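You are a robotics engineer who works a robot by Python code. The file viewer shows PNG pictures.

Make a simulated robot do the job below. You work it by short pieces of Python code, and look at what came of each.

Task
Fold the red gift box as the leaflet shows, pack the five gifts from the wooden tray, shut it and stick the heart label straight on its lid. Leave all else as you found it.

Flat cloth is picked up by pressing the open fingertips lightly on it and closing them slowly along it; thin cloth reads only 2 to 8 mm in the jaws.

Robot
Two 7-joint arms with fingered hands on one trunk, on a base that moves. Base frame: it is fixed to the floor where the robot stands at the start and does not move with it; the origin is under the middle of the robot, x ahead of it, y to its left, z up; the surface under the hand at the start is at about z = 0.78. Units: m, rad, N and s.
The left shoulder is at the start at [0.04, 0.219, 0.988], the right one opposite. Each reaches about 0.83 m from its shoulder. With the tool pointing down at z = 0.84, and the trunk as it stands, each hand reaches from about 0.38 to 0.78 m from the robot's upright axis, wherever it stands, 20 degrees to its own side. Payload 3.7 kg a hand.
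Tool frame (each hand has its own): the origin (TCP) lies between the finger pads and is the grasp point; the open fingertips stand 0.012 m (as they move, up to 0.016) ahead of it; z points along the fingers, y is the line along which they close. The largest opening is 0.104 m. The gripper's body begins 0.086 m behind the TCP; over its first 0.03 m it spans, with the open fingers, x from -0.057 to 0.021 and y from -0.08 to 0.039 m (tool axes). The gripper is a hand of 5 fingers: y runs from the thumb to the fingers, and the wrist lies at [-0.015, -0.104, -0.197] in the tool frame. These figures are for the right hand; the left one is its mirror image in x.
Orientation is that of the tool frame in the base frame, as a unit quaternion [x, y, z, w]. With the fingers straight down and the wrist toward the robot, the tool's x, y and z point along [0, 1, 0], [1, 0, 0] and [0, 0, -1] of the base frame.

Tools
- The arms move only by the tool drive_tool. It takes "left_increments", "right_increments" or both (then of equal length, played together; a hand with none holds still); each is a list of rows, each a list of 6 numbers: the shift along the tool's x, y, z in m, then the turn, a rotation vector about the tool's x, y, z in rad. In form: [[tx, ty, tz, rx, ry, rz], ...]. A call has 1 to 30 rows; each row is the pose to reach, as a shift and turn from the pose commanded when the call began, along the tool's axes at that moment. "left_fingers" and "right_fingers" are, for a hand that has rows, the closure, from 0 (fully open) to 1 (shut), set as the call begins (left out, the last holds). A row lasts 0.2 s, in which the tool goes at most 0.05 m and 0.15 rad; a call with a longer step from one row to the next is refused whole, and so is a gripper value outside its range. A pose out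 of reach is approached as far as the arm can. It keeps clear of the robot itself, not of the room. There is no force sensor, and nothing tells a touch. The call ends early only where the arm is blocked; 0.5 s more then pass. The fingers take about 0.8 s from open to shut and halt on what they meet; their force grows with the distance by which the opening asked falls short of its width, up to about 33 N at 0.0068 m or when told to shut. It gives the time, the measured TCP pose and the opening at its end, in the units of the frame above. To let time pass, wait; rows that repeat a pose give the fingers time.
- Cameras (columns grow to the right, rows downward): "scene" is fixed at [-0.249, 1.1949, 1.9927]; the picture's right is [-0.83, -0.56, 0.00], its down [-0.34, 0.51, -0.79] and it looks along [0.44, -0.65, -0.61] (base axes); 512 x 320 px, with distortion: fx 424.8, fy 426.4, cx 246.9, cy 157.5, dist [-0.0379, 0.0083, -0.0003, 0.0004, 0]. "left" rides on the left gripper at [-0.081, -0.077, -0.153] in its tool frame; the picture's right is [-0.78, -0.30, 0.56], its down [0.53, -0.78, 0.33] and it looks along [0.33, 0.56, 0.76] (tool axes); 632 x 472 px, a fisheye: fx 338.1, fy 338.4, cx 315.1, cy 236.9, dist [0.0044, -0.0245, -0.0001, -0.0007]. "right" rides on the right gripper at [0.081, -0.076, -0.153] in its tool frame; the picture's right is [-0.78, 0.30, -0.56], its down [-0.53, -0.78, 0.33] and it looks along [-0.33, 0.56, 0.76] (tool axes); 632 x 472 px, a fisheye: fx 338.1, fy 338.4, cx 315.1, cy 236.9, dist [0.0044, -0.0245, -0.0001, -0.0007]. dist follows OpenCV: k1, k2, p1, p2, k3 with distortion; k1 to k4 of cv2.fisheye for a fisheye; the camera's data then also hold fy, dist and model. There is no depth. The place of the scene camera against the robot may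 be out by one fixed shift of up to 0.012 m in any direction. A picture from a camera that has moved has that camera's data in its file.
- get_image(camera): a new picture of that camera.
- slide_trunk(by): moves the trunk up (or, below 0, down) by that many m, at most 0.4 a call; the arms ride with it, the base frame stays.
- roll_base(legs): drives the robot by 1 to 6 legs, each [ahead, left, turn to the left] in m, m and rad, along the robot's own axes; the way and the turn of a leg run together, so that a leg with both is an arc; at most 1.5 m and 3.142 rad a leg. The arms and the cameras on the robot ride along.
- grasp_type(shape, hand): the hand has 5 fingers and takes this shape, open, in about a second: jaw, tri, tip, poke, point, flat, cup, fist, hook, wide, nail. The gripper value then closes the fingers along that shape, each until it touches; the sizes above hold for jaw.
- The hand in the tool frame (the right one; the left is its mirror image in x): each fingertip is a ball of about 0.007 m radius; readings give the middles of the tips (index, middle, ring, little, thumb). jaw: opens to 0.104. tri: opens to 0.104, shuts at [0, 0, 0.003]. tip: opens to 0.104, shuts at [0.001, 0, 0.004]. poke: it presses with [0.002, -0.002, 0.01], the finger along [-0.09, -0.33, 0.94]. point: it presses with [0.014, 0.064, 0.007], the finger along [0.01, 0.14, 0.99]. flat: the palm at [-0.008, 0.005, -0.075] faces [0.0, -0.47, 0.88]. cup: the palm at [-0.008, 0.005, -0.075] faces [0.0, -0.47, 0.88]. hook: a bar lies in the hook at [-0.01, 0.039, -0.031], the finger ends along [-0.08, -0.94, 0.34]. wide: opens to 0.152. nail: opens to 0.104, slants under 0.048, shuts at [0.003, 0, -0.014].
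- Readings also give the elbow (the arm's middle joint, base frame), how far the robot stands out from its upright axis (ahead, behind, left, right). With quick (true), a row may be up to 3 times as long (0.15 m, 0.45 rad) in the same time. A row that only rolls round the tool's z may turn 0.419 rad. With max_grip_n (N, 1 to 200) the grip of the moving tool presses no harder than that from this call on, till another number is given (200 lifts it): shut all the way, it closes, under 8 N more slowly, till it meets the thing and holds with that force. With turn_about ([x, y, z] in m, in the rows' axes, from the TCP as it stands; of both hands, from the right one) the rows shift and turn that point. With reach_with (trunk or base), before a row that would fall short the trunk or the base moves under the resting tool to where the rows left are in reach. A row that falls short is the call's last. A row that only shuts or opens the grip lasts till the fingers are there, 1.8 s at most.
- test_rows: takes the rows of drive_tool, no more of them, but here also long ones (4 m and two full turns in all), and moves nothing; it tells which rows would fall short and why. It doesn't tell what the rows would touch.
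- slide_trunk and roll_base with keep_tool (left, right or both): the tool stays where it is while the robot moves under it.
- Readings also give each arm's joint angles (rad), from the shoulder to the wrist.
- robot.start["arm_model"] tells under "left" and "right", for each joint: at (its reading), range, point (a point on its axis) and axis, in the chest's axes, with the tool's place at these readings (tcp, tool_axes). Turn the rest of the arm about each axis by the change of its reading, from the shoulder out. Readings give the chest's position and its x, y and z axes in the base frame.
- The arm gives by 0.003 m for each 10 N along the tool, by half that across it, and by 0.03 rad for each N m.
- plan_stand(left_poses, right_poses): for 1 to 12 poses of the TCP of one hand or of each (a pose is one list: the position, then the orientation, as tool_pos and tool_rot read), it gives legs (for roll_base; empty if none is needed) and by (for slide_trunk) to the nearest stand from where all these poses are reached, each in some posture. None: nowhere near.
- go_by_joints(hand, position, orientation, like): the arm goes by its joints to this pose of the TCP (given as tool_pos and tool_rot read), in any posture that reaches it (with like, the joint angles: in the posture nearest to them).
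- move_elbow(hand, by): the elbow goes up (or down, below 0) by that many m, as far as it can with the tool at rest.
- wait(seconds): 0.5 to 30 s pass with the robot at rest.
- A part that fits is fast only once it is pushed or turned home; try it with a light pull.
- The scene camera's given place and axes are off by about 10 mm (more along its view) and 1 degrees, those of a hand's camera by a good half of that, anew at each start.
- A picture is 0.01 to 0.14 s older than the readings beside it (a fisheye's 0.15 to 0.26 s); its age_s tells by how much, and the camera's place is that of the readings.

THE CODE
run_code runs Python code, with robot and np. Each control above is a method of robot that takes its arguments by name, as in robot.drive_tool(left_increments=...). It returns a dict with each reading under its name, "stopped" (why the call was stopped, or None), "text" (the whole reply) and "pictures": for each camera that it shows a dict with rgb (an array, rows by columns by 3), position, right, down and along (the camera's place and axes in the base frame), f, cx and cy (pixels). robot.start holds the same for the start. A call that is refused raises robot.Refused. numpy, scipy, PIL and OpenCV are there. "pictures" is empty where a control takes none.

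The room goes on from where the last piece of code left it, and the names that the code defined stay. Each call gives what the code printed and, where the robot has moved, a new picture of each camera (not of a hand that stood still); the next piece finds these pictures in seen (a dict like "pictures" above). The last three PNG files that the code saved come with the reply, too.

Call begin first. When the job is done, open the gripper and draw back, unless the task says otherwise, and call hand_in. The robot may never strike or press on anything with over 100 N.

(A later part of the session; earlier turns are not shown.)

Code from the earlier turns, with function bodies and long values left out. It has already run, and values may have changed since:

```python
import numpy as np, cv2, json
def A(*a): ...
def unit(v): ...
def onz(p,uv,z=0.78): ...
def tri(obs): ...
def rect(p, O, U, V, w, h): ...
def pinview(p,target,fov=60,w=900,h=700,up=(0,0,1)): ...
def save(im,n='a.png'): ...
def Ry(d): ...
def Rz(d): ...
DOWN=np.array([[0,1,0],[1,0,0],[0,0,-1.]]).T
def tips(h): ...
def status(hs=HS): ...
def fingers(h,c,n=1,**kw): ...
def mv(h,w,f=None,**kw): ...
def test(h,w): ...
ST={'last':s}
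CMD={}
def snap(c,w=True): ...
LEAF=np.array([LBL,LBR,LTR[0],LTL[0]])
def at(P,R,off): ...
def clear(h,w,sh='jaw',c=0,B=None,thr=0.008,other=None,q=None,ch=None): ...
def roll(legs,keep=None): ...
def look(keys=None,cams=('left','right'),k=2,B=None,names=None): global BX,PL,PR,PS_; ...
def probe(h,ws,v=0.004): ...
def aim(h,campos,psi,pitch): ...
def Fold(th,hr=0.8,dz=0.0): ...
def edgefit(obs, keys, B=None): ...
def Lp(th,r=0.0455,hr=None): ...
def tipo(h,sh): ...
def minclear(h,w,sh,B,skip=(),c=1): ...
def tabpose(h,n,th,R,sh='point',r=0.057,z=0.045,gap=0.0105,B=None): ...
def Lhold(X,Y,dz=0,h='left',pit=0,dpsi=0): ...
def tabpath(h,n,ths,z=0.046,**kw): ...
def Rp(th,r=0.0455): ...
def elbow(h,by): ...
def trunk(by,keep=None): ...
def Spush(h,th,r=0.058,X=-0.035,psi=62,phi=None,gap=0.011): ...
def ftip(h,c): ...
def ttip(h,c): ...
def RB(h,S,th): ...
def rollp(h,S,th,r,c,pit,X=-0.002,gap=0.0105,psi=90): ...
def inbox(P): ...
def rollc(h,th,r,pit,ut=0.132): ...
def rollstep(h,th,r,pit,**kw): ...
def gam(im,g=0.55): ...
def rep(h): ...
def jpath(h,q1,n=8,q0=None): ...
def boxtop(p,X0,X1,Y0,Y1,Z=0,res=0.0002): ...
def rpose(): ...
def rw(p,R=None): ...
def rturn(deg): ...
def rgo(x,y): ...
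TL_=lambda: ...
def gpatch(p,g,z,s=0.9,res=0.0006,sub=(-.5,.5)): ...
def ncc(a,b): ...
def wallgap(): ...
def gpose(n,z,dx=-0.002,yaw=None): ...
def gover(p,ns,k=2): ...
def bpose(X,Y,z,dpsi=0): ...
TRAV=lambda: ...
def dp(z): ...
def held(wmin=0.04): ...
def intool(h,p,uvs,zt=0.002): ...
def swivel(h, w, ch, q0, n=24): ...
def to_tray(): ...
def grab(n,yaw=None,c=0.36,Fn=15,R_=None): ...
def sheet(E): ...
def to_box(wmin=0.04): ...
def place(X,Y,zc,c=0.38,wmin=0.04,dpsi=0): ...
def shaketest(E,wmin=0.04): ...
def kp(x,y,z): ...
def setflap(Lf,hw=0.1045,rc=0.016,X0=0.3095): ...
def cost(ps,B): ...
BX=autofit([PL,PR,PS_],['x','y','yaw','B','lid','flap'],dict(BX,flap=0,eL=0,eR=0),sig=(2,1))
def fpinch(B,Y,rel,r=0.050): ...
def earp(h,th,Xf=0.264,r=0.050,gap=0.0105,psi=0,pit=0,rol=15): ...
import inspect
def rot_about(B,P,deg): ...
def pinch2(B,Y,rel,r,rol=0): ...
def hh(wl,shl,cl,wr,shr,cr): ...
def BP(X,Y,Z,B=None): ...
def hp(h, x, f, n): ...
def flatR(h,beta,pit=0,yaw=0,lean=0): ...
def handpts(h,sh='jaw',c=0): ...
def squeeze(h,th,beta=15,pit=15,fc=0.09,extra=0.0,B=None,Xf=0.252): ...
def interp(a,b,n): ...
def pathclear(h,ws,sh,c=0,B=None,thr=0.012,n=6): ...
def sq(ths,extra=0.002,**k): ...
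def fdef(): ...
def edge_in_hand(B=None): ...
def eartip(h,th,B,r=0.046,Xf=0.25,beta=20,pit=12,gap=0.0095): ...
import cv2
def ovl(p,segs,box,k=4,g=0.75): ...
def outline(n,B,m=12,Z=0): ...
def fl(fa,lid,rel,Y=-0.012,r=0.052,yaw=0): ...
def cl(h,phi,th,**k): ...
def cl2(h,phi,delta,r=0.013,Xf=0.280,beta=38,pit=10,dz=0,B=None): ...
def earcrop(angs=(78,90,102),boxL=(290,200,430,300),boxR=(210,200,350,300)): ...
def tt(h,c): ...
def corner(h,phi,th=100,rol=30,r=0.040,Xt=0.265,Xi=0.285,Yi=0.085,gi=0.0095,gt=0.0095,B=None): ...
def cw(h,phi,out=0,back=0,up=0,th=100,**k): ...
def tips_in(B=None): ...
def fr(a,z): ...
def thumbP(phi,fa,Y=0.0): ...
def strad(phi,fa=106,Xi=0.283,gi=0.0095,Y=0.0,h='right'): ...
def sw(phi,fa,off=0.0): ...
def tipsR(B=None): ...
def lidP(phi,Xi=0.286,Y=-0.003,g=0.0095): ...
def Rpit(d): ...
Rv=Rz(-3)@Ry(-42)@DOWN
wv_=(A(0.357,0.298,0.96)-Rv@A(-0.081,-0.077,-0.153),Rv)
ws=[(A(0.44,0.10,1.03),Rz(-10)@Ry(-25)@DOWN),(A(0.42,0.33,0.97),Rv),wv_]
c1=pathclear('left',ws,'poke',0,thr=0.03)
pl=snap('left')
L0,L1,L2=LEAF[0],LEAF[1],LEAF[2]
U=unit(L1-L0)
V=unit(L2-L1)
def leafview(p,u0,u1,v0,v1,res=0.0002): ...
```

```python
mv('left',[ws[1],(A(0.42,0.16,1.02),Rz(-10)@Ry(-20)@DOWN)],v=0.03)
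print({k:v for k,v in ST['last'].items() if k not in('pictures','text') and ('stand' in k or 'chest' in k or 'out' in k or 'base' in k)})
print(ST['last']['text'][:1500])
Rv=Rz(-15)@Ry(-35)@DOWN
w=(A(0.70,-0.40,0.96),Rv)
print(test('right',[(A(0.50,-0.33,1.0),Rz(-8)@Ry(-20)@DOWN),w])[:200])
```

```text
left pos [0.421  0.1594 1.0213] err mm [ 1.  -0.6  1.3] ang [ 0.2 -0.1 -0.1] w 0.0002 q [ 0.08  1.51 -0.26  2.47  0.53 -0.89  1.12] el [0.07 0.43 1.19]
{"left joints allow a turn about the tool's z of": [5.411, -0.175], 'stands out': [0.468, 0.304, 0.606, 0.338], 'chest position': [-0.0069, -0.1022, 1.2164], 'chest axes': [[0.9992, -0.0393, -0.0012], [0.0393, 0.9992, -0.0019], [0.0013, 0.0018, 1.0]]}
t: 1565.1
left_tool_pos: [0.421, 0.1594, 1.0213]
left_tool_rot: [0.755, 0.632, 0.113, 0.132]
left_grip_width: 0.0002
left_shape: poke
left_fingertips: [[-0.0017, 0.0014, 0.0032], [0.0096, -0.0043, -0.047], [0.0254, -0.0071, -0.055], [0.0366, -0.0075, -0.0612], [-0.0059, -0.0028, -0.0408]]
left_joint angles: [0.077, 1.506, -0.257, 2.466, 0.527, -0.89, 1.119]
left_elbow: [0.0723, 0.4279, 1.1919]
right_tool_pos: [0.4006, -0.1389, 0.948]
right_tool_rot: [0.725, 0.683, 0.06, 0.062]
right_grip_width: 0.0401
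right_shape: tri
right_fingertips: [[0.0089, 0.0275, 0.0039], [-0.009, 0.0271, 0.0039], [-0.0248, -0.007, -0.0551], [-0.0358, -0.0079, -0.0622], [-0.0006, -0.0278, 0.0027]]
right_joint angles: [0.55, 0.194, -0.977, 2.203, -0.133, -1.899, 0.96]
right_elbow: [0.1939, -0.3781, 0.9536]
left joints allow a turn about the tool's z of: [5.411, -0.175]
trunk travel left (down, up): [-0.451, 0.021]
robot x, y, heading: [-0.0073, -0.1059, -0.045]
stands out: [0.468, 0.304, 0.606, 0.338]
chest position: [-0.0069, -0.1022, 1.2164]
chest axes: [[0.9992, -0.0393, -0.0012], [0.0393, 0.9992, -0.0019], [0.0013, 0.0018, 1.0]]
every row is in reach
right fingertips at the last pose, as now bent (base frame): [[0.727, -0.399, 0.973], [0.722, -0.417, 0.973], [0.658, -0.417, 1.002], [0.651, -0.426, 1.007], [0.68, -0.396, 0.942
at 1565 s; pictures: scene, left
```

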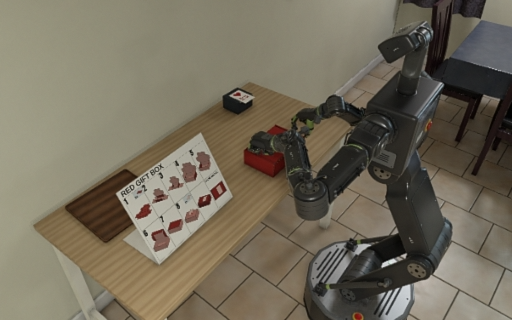

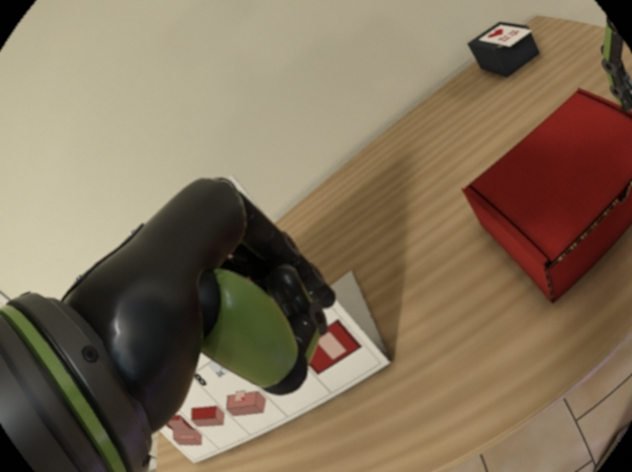

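```python
mv('right',[(A(0.45,-0.22,1.0),Rz(-3)@Ry(-15)@DOWN),(A(0.52,-0.38,1.02),Rz(-3)@Ry(-26)@DOWN)],f=0.8,v=0.03)
mv('left',[(A(0.40,0.13,1.03),Rz(-10)@Ry(-20)@DOWN)],v=0.03)
roll([[0.10,-0.02,0]],None) if inspect.signature(roll).parameters['keep'].default is None else None
status(); print(rpose())
CAMR=A(0.081,-0.076,-0.153)
def viewpose(cam,R): return (A(cam)-R@CAMR,R)
w=viewpose((0.67,-0.35,1.05),Rz(-3)@Ry(-26)@DOWN); print(w[0],test('right',[w])[:80])
mv('right',[w],v=0.03)
v1=snap('right')
save(gam(pinview(v1,A(0.87,-0.36,0.84),fov=50,w=1000,h=900)['rgb'] if isinstance(pinview(v1,A(0.87,-0.36,0.84)),dict) else pinview(v1,A(0.87,-0.36,0.84),fov=50,w=1000,h=900),0.7),'a.png')
```

```text
right pos [ 0.522  -0.3821  1.0215] err mm [ 2.  -2.1  1.5] ang [ 0.  -0.2  0.1] w 0.0205 q [ 0.47  0.79 -0.39  2.14  0.32 -1.24  0.71] el [ 0.13 -0.55  1.02]
Traceback (most recent call last):
  File "code232", line 2, in <module>
    mv('left',[(A(0.40,0.13,1.03),Rz(-10)@Ry(-20)@DOWN)],v=0.03)
    ~~^^^^^^^^^^^^^^^^^^^^^^^^^^^^^^^^^^^^^^^^^^^^^^^^^^^^^^^^^^
Abort: TEST (rows from 0 of 2): left hand would fall short: row 2 (row 2: joint 4 at its end (1 is at the shoulder); short by 0.021 m and 0.0 rad; the last pose is in reach with the trunk moved by -0.15 m; with reach_with the robot looks for a place from which the rows are in reach)
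left fingertips at the last pose, as now bent (base frame): [[0.403, 0.127, 1.028], [0.383, 0.141, 1.073], [0.381, 0.158, 1.08], [0.38, 0.17, 1.085], [0.384, 0.126, 1.068]]
at 1568 s; pictures: scene, right
```

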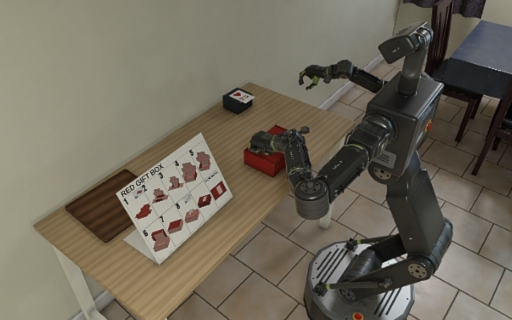

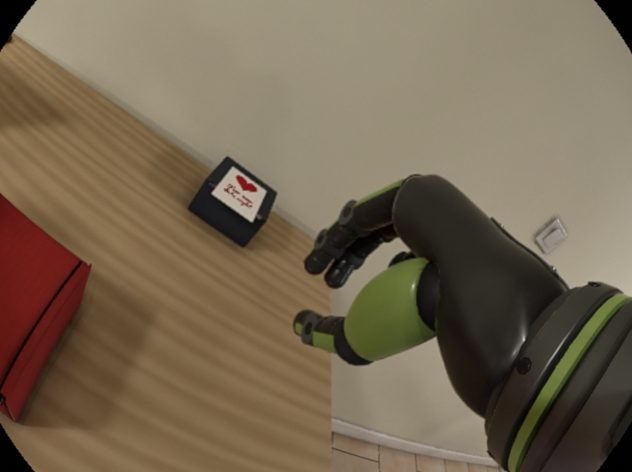

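```python
mv('left',[(A(0.435,0.10,1.02),Rz(-10)@Ry(-20)@DOWN)],v=0.03)
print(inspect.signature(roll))
roll([[0.10,-0.02,0]])
status(); print(rpose())
CAMR=A(0.081,-0.076,-0.153)
def viewpose(cam,R): return (A(cam)-R@CAMR,R)
w=viewpose((0.67,-0.35,1.05),Rz(-3)@Ry(-26)@DOWN); print(w[0],test('right',[w])[:80])
mv('right',[w],v=0.03)
v1=snap('right')
pv=pinview(v1,A(0.87,-0.36,0.84),fov=50,w=1000,h=900); print(type(pv))
save(gam(pv['rgb'] if isinstance(pv,dict) else pv[0] if isinstance(pv,tuple) else pv,0.7),'a.png')
```

```text
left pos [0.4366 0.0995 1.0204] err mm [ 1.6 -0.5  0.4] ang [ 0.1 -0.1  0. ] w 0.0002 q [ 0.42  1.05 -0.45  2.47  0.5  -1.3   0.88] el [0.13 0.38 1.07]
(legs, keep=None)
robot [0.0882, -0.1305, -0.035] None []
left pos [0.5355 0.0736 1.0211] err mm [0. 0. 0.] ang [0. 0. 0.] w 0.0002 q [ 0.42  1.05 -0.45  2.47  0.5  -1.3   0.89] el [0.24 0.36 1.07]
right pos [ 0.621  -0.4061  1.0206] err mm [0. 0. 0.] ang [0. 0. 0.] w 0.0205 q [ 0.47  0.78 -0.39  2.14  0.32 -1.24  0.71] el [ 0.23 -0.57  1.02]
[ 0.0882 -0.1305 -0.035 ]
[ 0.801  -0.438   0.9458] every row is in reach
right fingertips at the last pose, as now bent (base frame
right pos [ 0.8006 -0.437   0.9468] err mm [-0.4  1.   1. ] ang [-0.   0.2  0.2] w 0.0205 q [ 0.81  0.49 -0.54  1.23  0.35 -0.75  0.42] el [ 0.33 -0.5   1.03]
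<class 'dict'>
at 1574 s; pictures: scene, right, left, a.png
```

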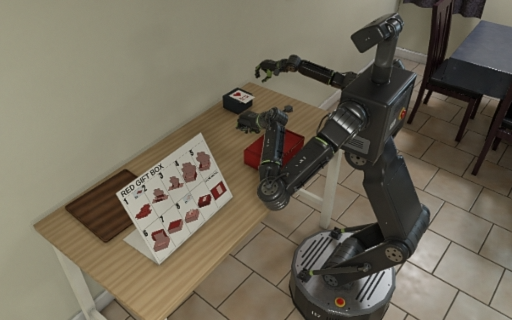

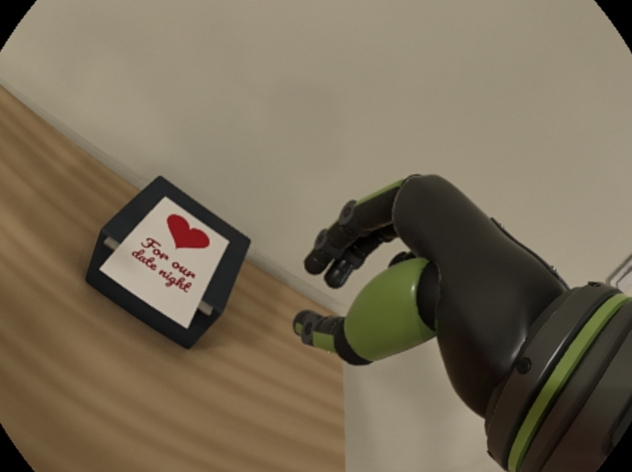

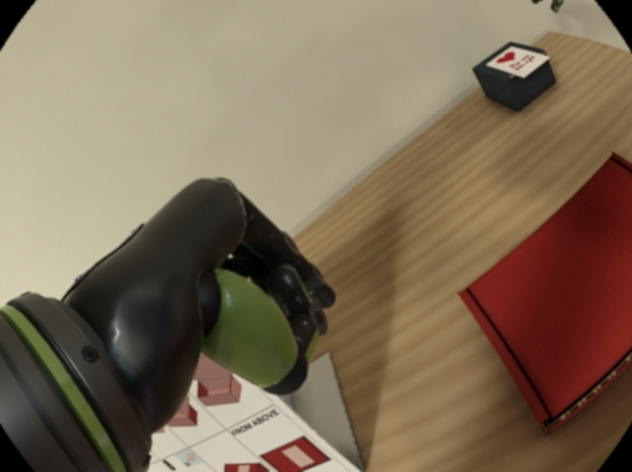

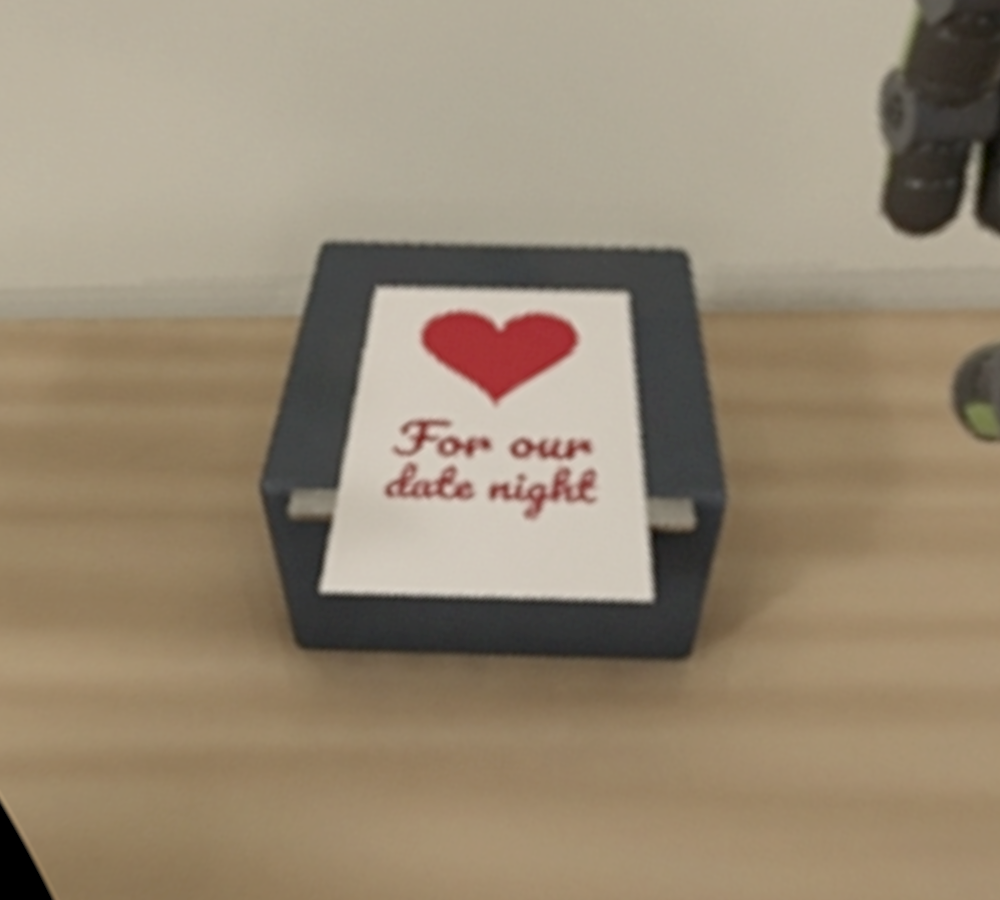

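```python
l1=snap('left')
def corners_white(p,box,thr=None):
    x0,y0,x1,y1=box
    im=p['rgb'][y0:y1,x0:x1].astype(np.float32)
    k=6; big=cv2.resize(im,None,fx=k,fy=k,interpolation=cv2.INTER_CUBIC)
    return big
pv1=pv
C1=[(375,288),(631,293),(655,602),(321,592)]
print({k:None for k in pv1})
for z in (0.84,0.85,0.86):
    P=np.array([onz(pv1,c,z) for c in C1]); print(z,np.round(P,4).tolist(),np.round([np.linalg.norm(P[i]-P[(i+1)%4]) for i in range(4)],4))
w=viewpose((0.60,-0.37,0.915),Rz(0)@Ry(-56)@DOWN); print(w[0],clear('right',w,'tri',0.8,thr=0.02),test('right',[w])[:80])
```

```text
{'position': None, 'right': None, 'down': None, 'along': None, 'f': None, 'fy': None, 'cx': None, 'cy': None, 'dist': None, 'model': None, 'rgb': None}
0.84 [[[0.9461, -0.3246, 0.84]], [[0.9379, -0.4068, 0.84]], [[0.8161, -0.3939, 0.84]], [[0.8245, -0.3132, 0.84]]] [0.0826 0.1225 0.0811 0.1221]
0.85 [[[0.9326, -0.3256, 0.85]], [[0.9248, -0.4039, 0.85]], [[0.8088, -0.3916, 0.85]], [[0.8168, -0.3148, 0.85]]] [0.0787 0.1167 0.0773 0.1163]
0.86 [[[0.9192, -0.3266, 0.86]], [[0.9118, -0.401, 0.86]], [[0.8015, -0.3894, 0.86]], [[0.8092, -0.3163, 0.86]]] [0.0748 0.1109 0.0734 0.1105]
[ 0.7693 -0.451   0.8925]  every row is in reach
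right fingertips at the last pose, as now bent (base frame
at 1574 s; pictures: scene
```

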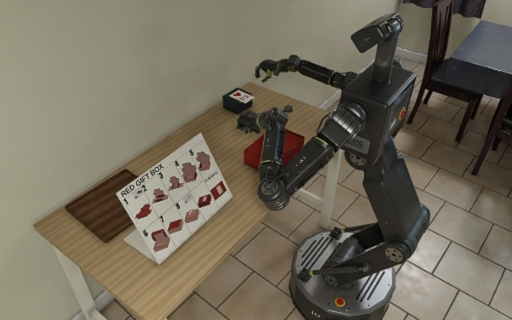

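```python
mv('right',[(A(0.76,-0.451,0.94),w[1]),w],v=0.025)
v2=snap('right')
pv2=pinview(v2,A(0.86,-0.355,0.83),fov=45,w=1100,h=800)
save(gam(pv2['rgb'],0.6),'a.png')
pl1=pinview(l1,A(0.87,-0.355,0.83),fov=20,w=900,h=700)
save(gam(pl1['rgb'],0.6),'b.png')
```

```text
right pos [ 0.7688 -0.4508  0.8928] err mm [-0.5  0.2  0.3] ang [0.3 0.  0.4] w 0.0205 q [ 0.4   0.31 -0.14  1.17 -0.16  0.09  0.51] el [ 0.26 -0.45  0.94]
at 1577 s; pictures: scene, right, a.png, b.png
```

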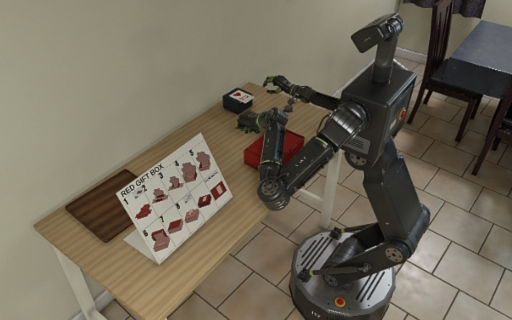

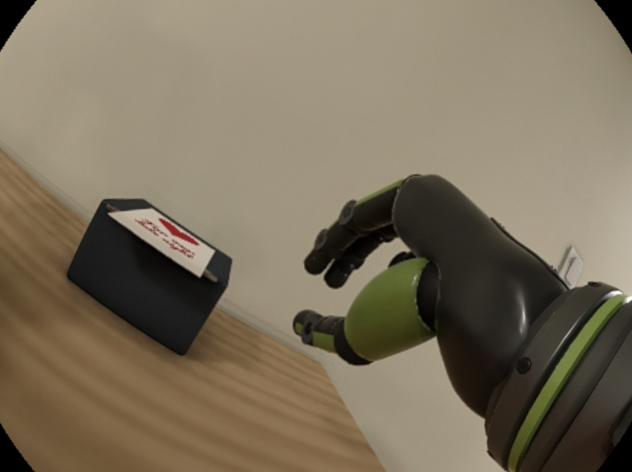

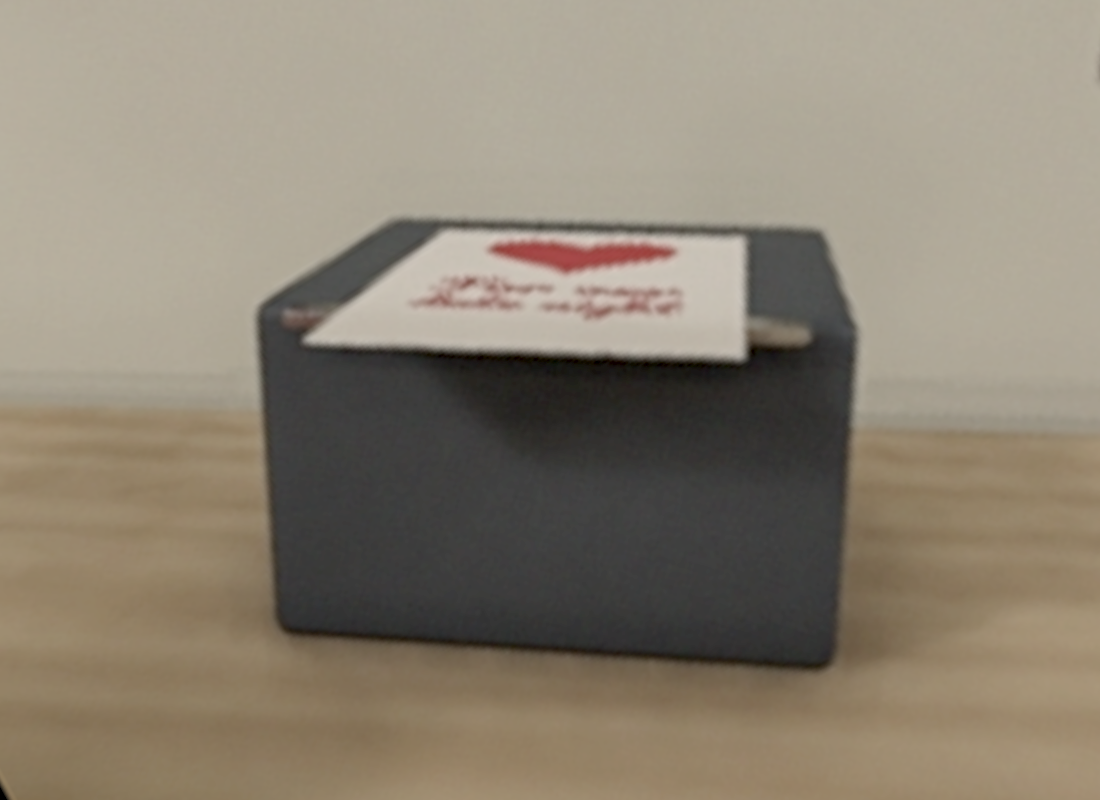

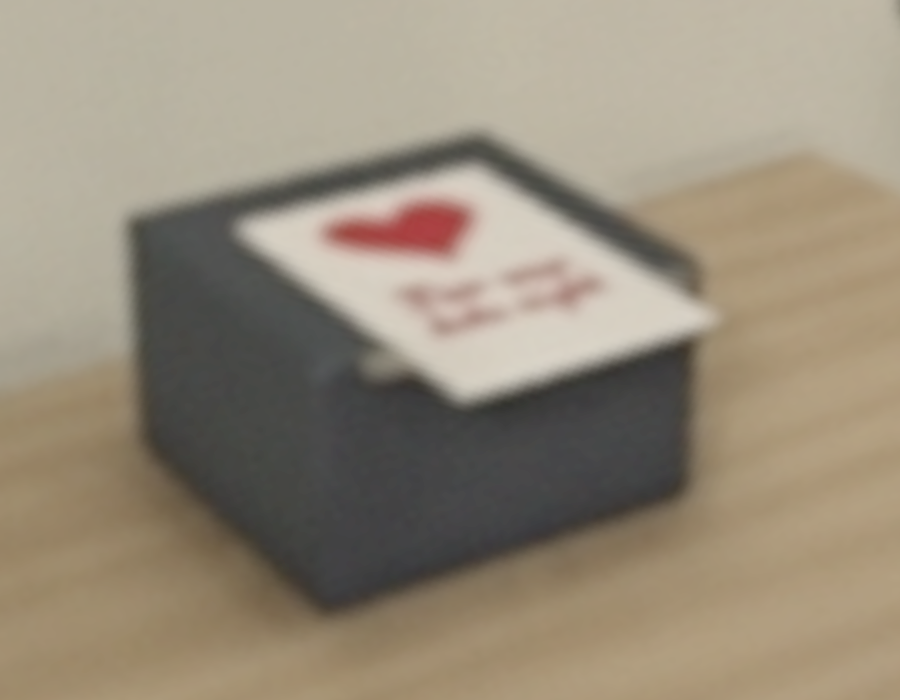

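```python
C2=[(441,229),(749,236),(749,360),(300,344)]
C3=[(232,222),(482,163),(722,320),(462,406)]
LB=[]
for a,b,c in zip(C1,C2,C3):
    r=tri([(pv1,a),(pv2,b)]); r3=tri([(pv1,a),(pv2,b),(pl1,c)]); print(r,r3); LB.append(r[0] if isinstance(r,tuple) else r)
LB=np.array(LB); print(np.round([np.linalg.norm(LB[i]-LB[(i+1)%4]) for i in range(4)],4))
for nm,a,b in (('topFL',(261,491),(258,311)),('topFR',(726,497),(858,327)),('botFL',(297,649),(277,632)),('botFR',(692,660),(834,667)),('barL',(287,517),(281,324)),('barR',(696,528),(812,341)),('topBL',(322,241),(394,217)),('topBR',(688,250),(822,229))):
    print(nm,tri([(pv1,a),(pv2,b)]))
```

```text
(array([ 0.9257, -0.3254,  0.855 ]), [0.0007, 0.0007]) (array([ 0.9268, -0.3253,  0.8548]), [0.0009, 0.0007, 0.0004])
(array([ 0.9181, -0.4019,  0.8551]), [0.0005, 0.0005]) (array([ 0.9162, -0.4019,  0.8558]), [0.0007, 0.0008, 0.0005])
(array([ 0.8061, -0.3905,  0.8537]), [0.0003, 0.0003]) (array([ 0.8056, -0.3905,  0.8537]), [0.0005, 0.0004, 0.0005])
(array([ 0.8138, -0.3145,  0.8537]), [0.0009, 0.0009]) (array([ 0.8138, -0.3143,  0.8526]), [0.0013, 0.0012, 0.0016])
[0.0769 0.1126 0.0763 0.1125]
topFL (array([ 0.8483, -0.2979,  0.8513]), [0.0005, 0.0005])
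topFR (array([ 0.8383, -0.4141,  0.8517]), [0.0002, 0.0002])
botFL (array([ 0.8491, -0.2973,  0.7806]), [0.0006, 0.0006])
botFR (array([ 0.8371, -0.4141,  0.7812]), [0.0005, 0.0005])
barL (array([ 0.8396, -0.3048,  0.8509]), [0.0007, 0.0007])
barR (array([ 0.8292, -0.4045,  0.8512]), [0.0005, 0.0005])
topBL (array([ 0.9539, -0.3085,  0.8534]), [0.0002, 0.0002])
topBR (array([ 0.9416, -0.4237,  0.8531]), [0.0007, 0.0007])
at 1577 s; pictures: none, as the robot has not moved
```

```python
LN=(LB[2]+LB[3])/2; LF_=(LB[0]+LB[1])/2
LYAW=np.degrees(np.arctan2(*(LF_-LN)[[1,0]])); print(LN,LYAW,np.degrees(np.arctan2(-(LB[3]-LB[2])[0],(LB[3]-LB[2])[1])))
LN[2]=0.854
ex=Rz(LYAW)@A(1,0,0)
RP=Rz(LYAW)@Ry(-63)@DOWN
def lp(d,dz=0): return at(LN+ex*d+A(0,0,dz),RP,(0,0,0.004))
for d in (-0.04,0.015): print(d,np.round(lp(d)[0],4),clear('right',lp(d),'tri',0.72,thr=0.035))
ws=[(A(0.745,-0.44,0.885),CMD['right'][1]),lp(-0.055,0.01),lp(-0.03)]
print(pathclear('right',ws,'tri',0.72,thr=0.015),test('right',ws+[lp(0.015)])[:80])
mv('right',ws,f=0.72,v=0.015,wv=0.06)
robot.wait(seconds=0.5)
v3=snap('right')
def lab_ovl(p,P4,col=(0,255,255)):
    return ([P4[i]+(P4[(i+1)%4]-P4[i])*t for i in range(4) for t in np.linspace(0,1,25)],col)
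save(ovl(v3,[lab_ovl(v3,LB),(tips('right')[[0,1,4]],(255,255,0))],(120,170,380,380),k=5,g=0.7),'a.png')
print(tips('right')[[0,1,4]], ST['last']['right_elbow'] if 'right_elbow' in ST['last'] else None)
```

```text
[ 0.8099 -0.3525  0.8537] -5.711647300511496 -5.796173596368533
-0.04 [ 0.7666 -0.3481  0.8558] cam-B:-7 cam-lid:0 cam-tBR:-7 cam-SR:-9 cam-TR:-5 cam-IR:1 cam-eR:0
0.015 [ 0.8213 -0.3536  0.8558] 
['1.4:cam-B:9 cam-tBR:9 cam-SR:5 cam-TR:6', '1.5:cam-B:-10 cam-lid:-4 cam-tBR:-10 cam-SR:-13 cam-TR:-13 cam-IR:-4 cam-eR:-4', '2.0:cam-B:-11 cam-lid:-4 cam-tBR:-10 cam-SR:-14 cam-TR:-12 cam-IR:-4 cam-eR:-4', '2.1:cam-B:-11 cam-lid:-3 cam-tBR:-10 cam-SR:-13 cam-TR:-10 cam-IR:-3 cam-eR:-3', '2.2:cam-B:-9 cam-lid:-2 cam-tBR:-8 cam-SR:-11 cam-TR:-7 cam-IR:-1 cam-eR:-1', '2.3:cam-B:-6 cam-lid:1 cam-tBR:-5 cam-SR:-8 cam-TR:-4 cam-IR:2 cam-eR:1', '2.4:cam-B:-3 cam-lid:3 cam-tBR:-2 cam-SR:-4 cam-TR:0 cam-IR:5 cam-eR:4', '2.5:cam-B:1 cam-lid:7 cam-tBR:1 cam-SR:0 cam-TR:4 cam-IR:8 cam-eR:8'] every row is in reach
right fingertips at the last pose, as now bent (base frame
right pos [ 0.7762 -0.3482  0.8562] err mm [-0.3  0.9  0.4] ang [0.1 0.1 0.4] w 0.0272 q [ 0.42 -0.09  0.1   0.96 -0.06  0.38 -0.06] el [ 0.27 -0.33  0.93]
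[[ 0.7905 -0.3411  0.8743]
 [ 0.7886 -0.3578  0.8741]
 [ 0.7679 -0.3473  0.8341]] [0.2698, -0.3284, 0.9321]
at 1581 s; pictures: scene, right, a.png
```

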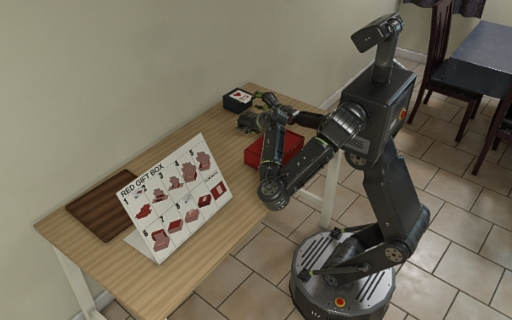

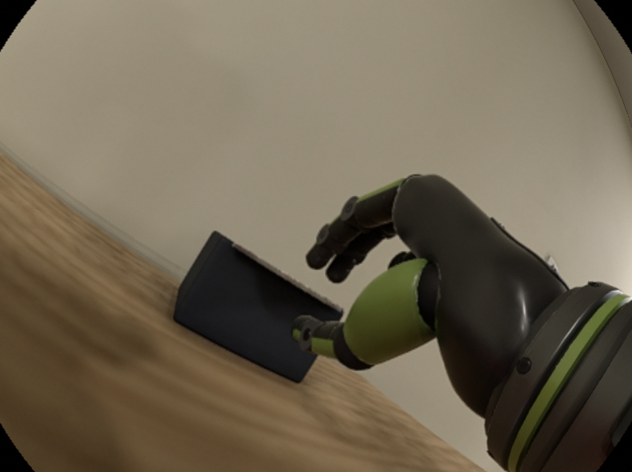

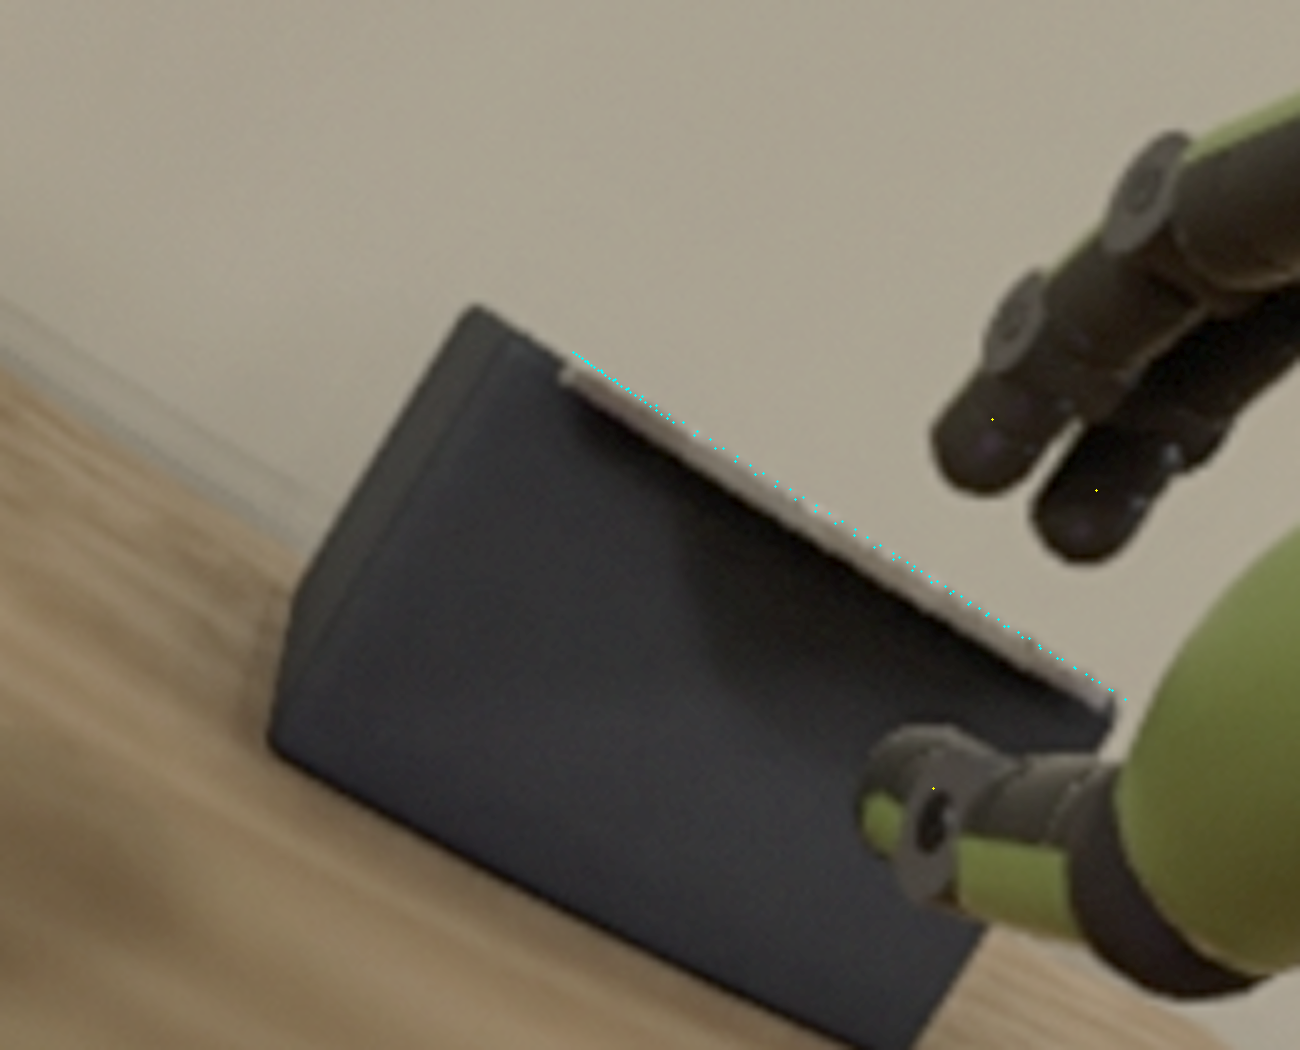

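```python
Bold=dict(BX)
pl=snap('left'); ps=snap('scene')
look(keys=['x','y','yaw'],cams=('left','scene'))
print({k:round(BX[k]-Bold[k],4) for k in('x','y','yaw')})
save(gam(pinview(pl,A(0.62,-0.25,0.85),fov=50,w=1100,h=800)['rgb'],0.7),'c.png')
```

```text
fit x=0.5091 y=-0.1103 yaw=-2.9(0.3)
{'x': 0.0027, 'y': 0.0002, 'yaw': 0.0632}
at 1582 s; pictures: scene, a.png, b.png, c.png
```

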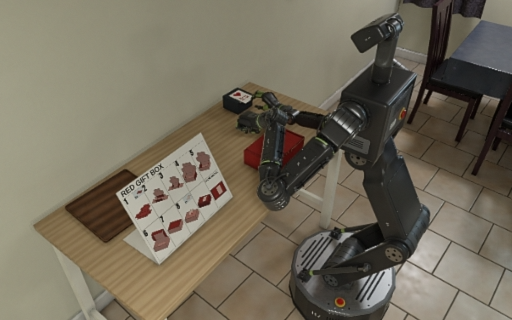

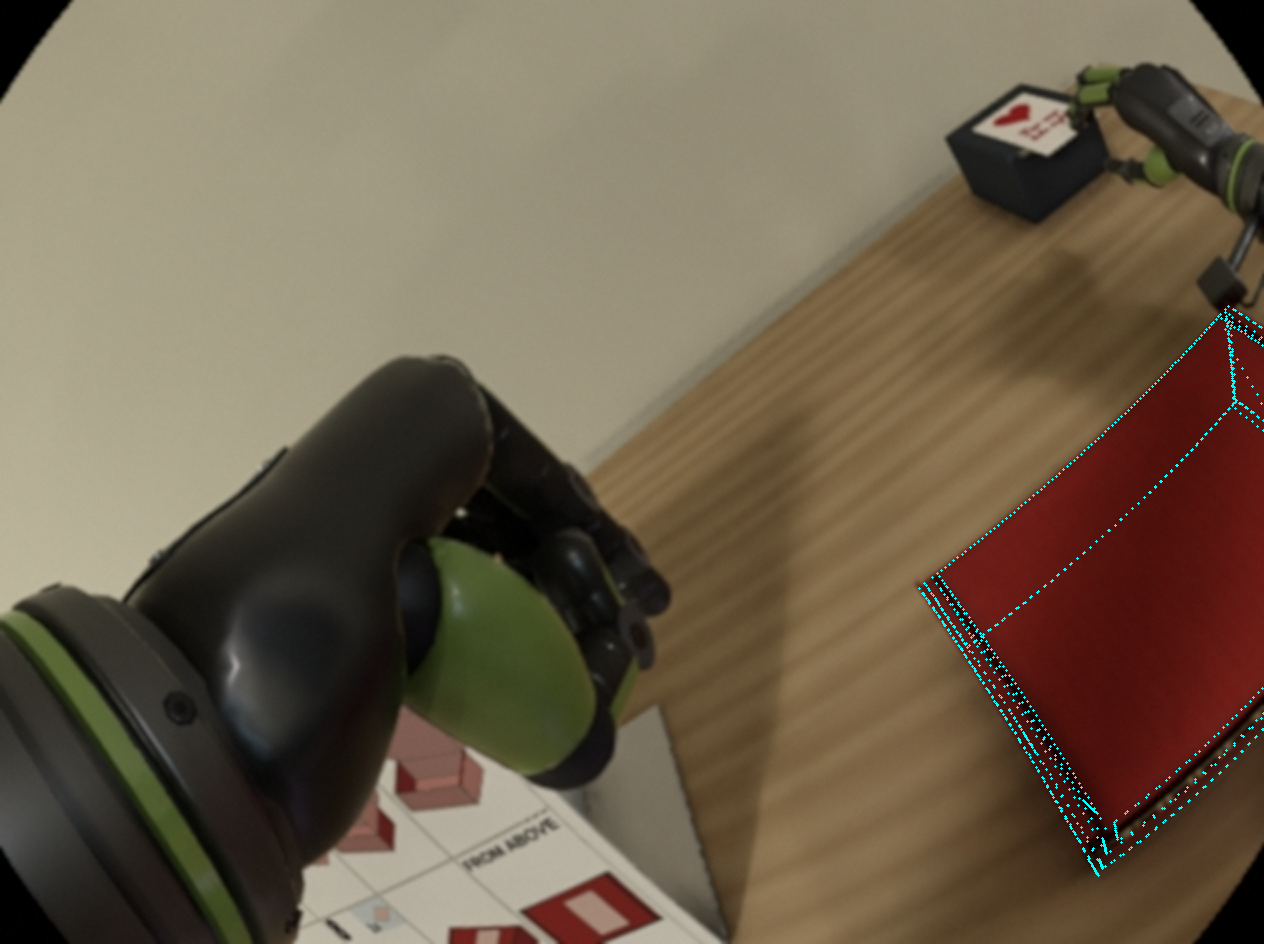

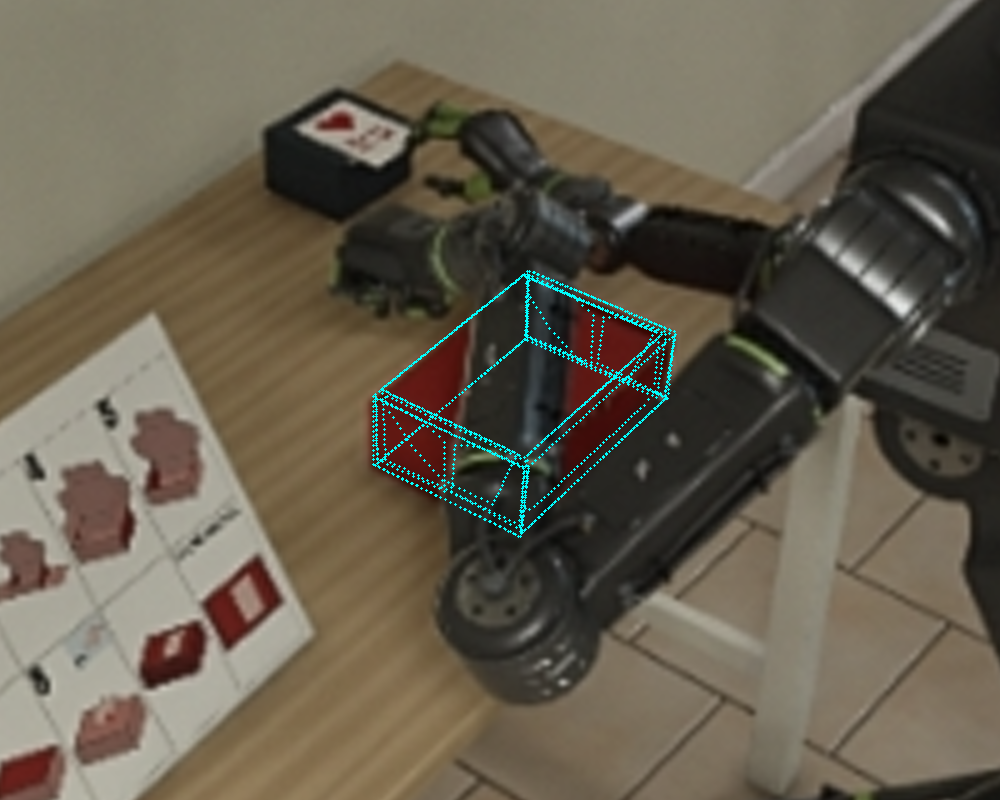

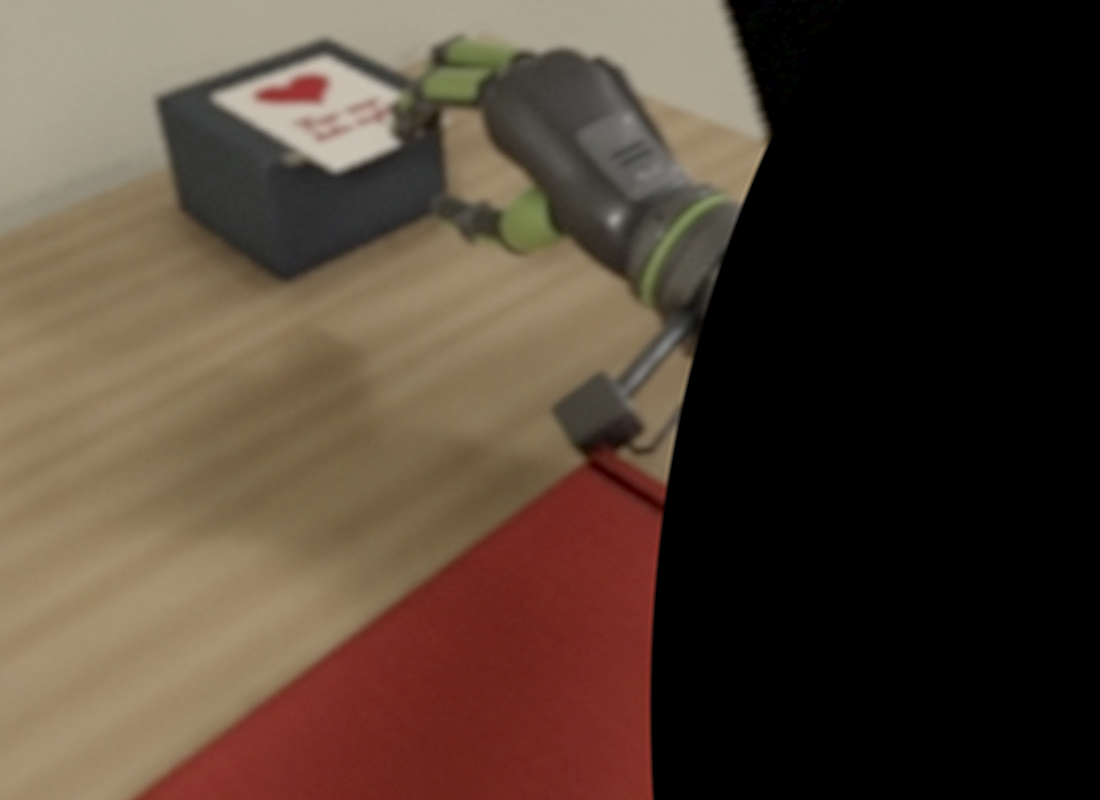

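```python
mv('right',[lp(0.014,0.0003)],v=0.006)
v4=snap('right'); l4=snap('left')
fingers('right',1.0,n=4,max_grip_n=7)
robot.wait(seconds=0.6)
status(); print(tips('right')[[0,1,4]])
v5=snap('right'); l5=snap('left')
save(np.hstack([ovl(v,[],(200,200,400,380),k=4,g=0.7) for v in (v4,v5)]),'a.png')
save(np.hstack([gam(pinview(l,A(0.84,-0.355,0.85),fov=22,w=750,h=600)['rgb'],0.7) for l in (l4,l5)]),'b.png')
```

```text
right pos [ 0.8205 -0.3523  0.8552] err mm [ 0.2  1.2 -0.9] ang [-0.1  0.2  0.5] w 0.0272 q [ 0.62 -0.03 -0.02  0.61  0.17  0.51 -0.18] el [ 0.32 -0.35  0.97]
right pos [ 0.8206 -0.3525  0.8555] err mm [ 0.3  1.  -0.6] ang [-0.1 -0.2 -0.1] w 0.0032 q [ 0.63 -0.04 -0.01  0.6   0.17  0.52 -0.18] el [ 0.32 -0.34  0.97]
left pos [0.5337 0.0757 1.0205] err mm [-1.8  2.1 -0.6] ang [ 0.   0.2 -0. ] w 0.0002 q [ 0.41  1.05 -0.45  2.47  0.5  -1.3   0.89] el [0.23 0.36 1.07]
right pos [ 0.8206 -0.3525  0.8555] err mm [ 0.3  1.  -0.6] ang [-0.1 -0.2 -0.1] w 0.0032 q [ 0.63 -0.04 -0.01  0.6   0.17  0.52 -0.18] el [ 0.32 -0.34  0.97]
[[ 0.8277 -0.3447  0.8603]
 [ 0.8271 -0.3621  0.8608]
 [ 0.8189 -0.3525  0.8486]]
at 1589 s; pictures: scene, right, a.png, b.png
```

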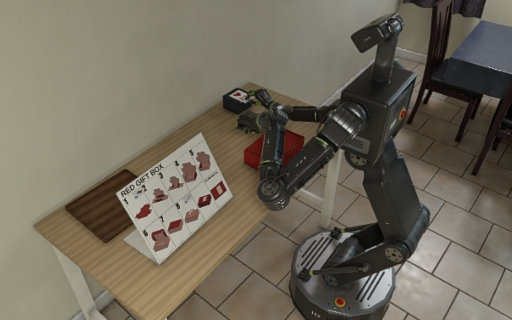

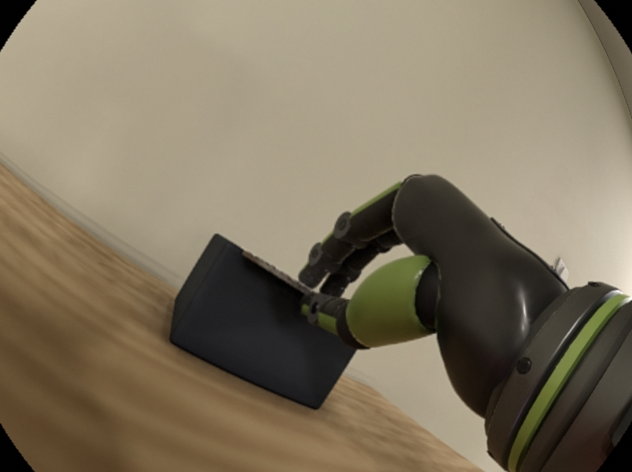

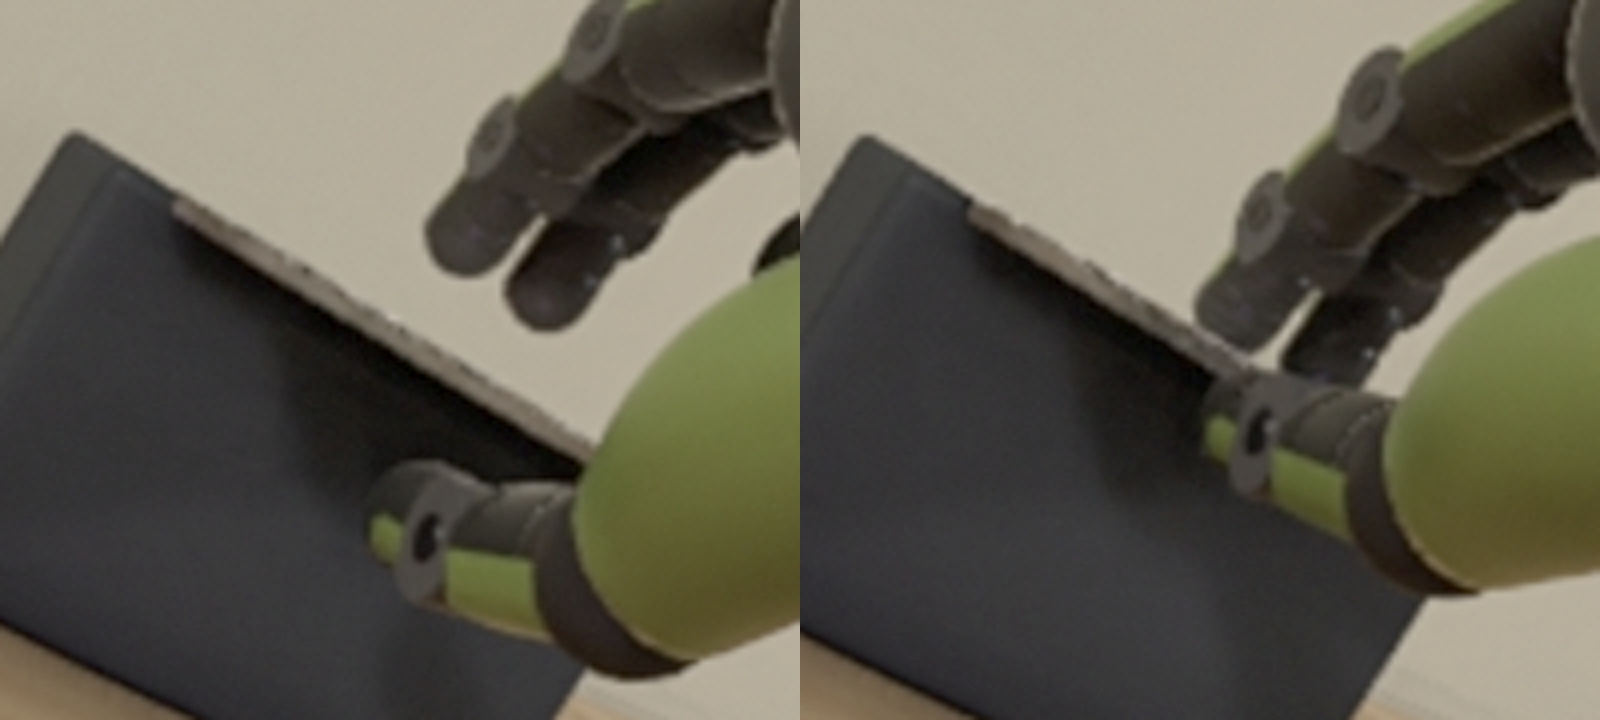

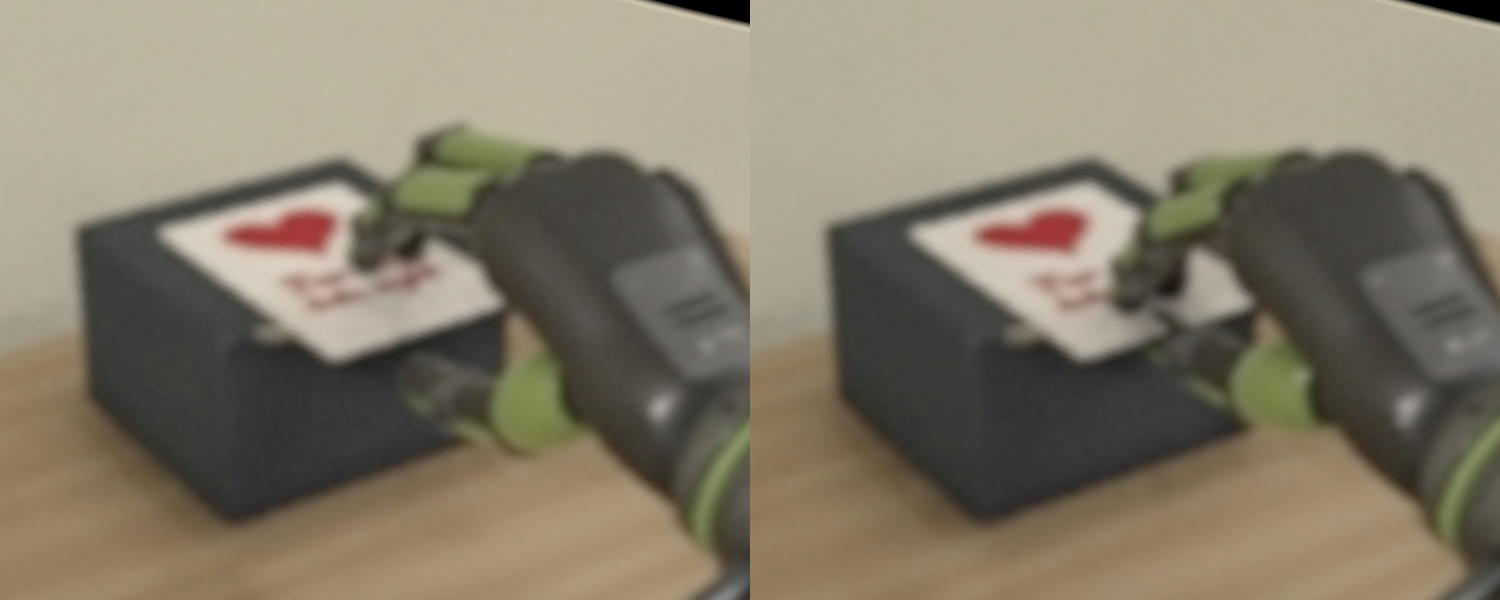

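```python
mv('right',[lp(0.006,0.002),lp(-0.002,0.006)],v=0.002)
robot.wait(seconds=0.5)
print(tips('right')[[0,1,4]])
v6=snap('right'); l6=snap('left')
save(np.hstack([ovl(v,[],(160,200,400,380),k=4,g=0.7) for v in (v6,)]),'a.png')
save(np.hstack([gam(pinview(l,A(0.84,-0.355,0.85),fov=22,w=750,h=600)['rgb'],0.7) for l in (l5,l6)]),'b.png')
```

```text
right pos [ 0.8044 -0.3512  0.8611] err mm [-0.   0.7 -0.7] ang [-0.2  0.1 -0.1] w 0.0014 q [ 0.53 -0.02 -0.05  0.79  0.27  0.44 -0.26] el [ 0.3  -0.35  0.95]
[[ 0.8112 -0.3439  0.8659]
 [ 0.8091 -0.3613  0.8668]
 [ 0.8042 -0.3508  0.8541]]
at 1593 s; pictures: scene, right, a.png, b.png
```

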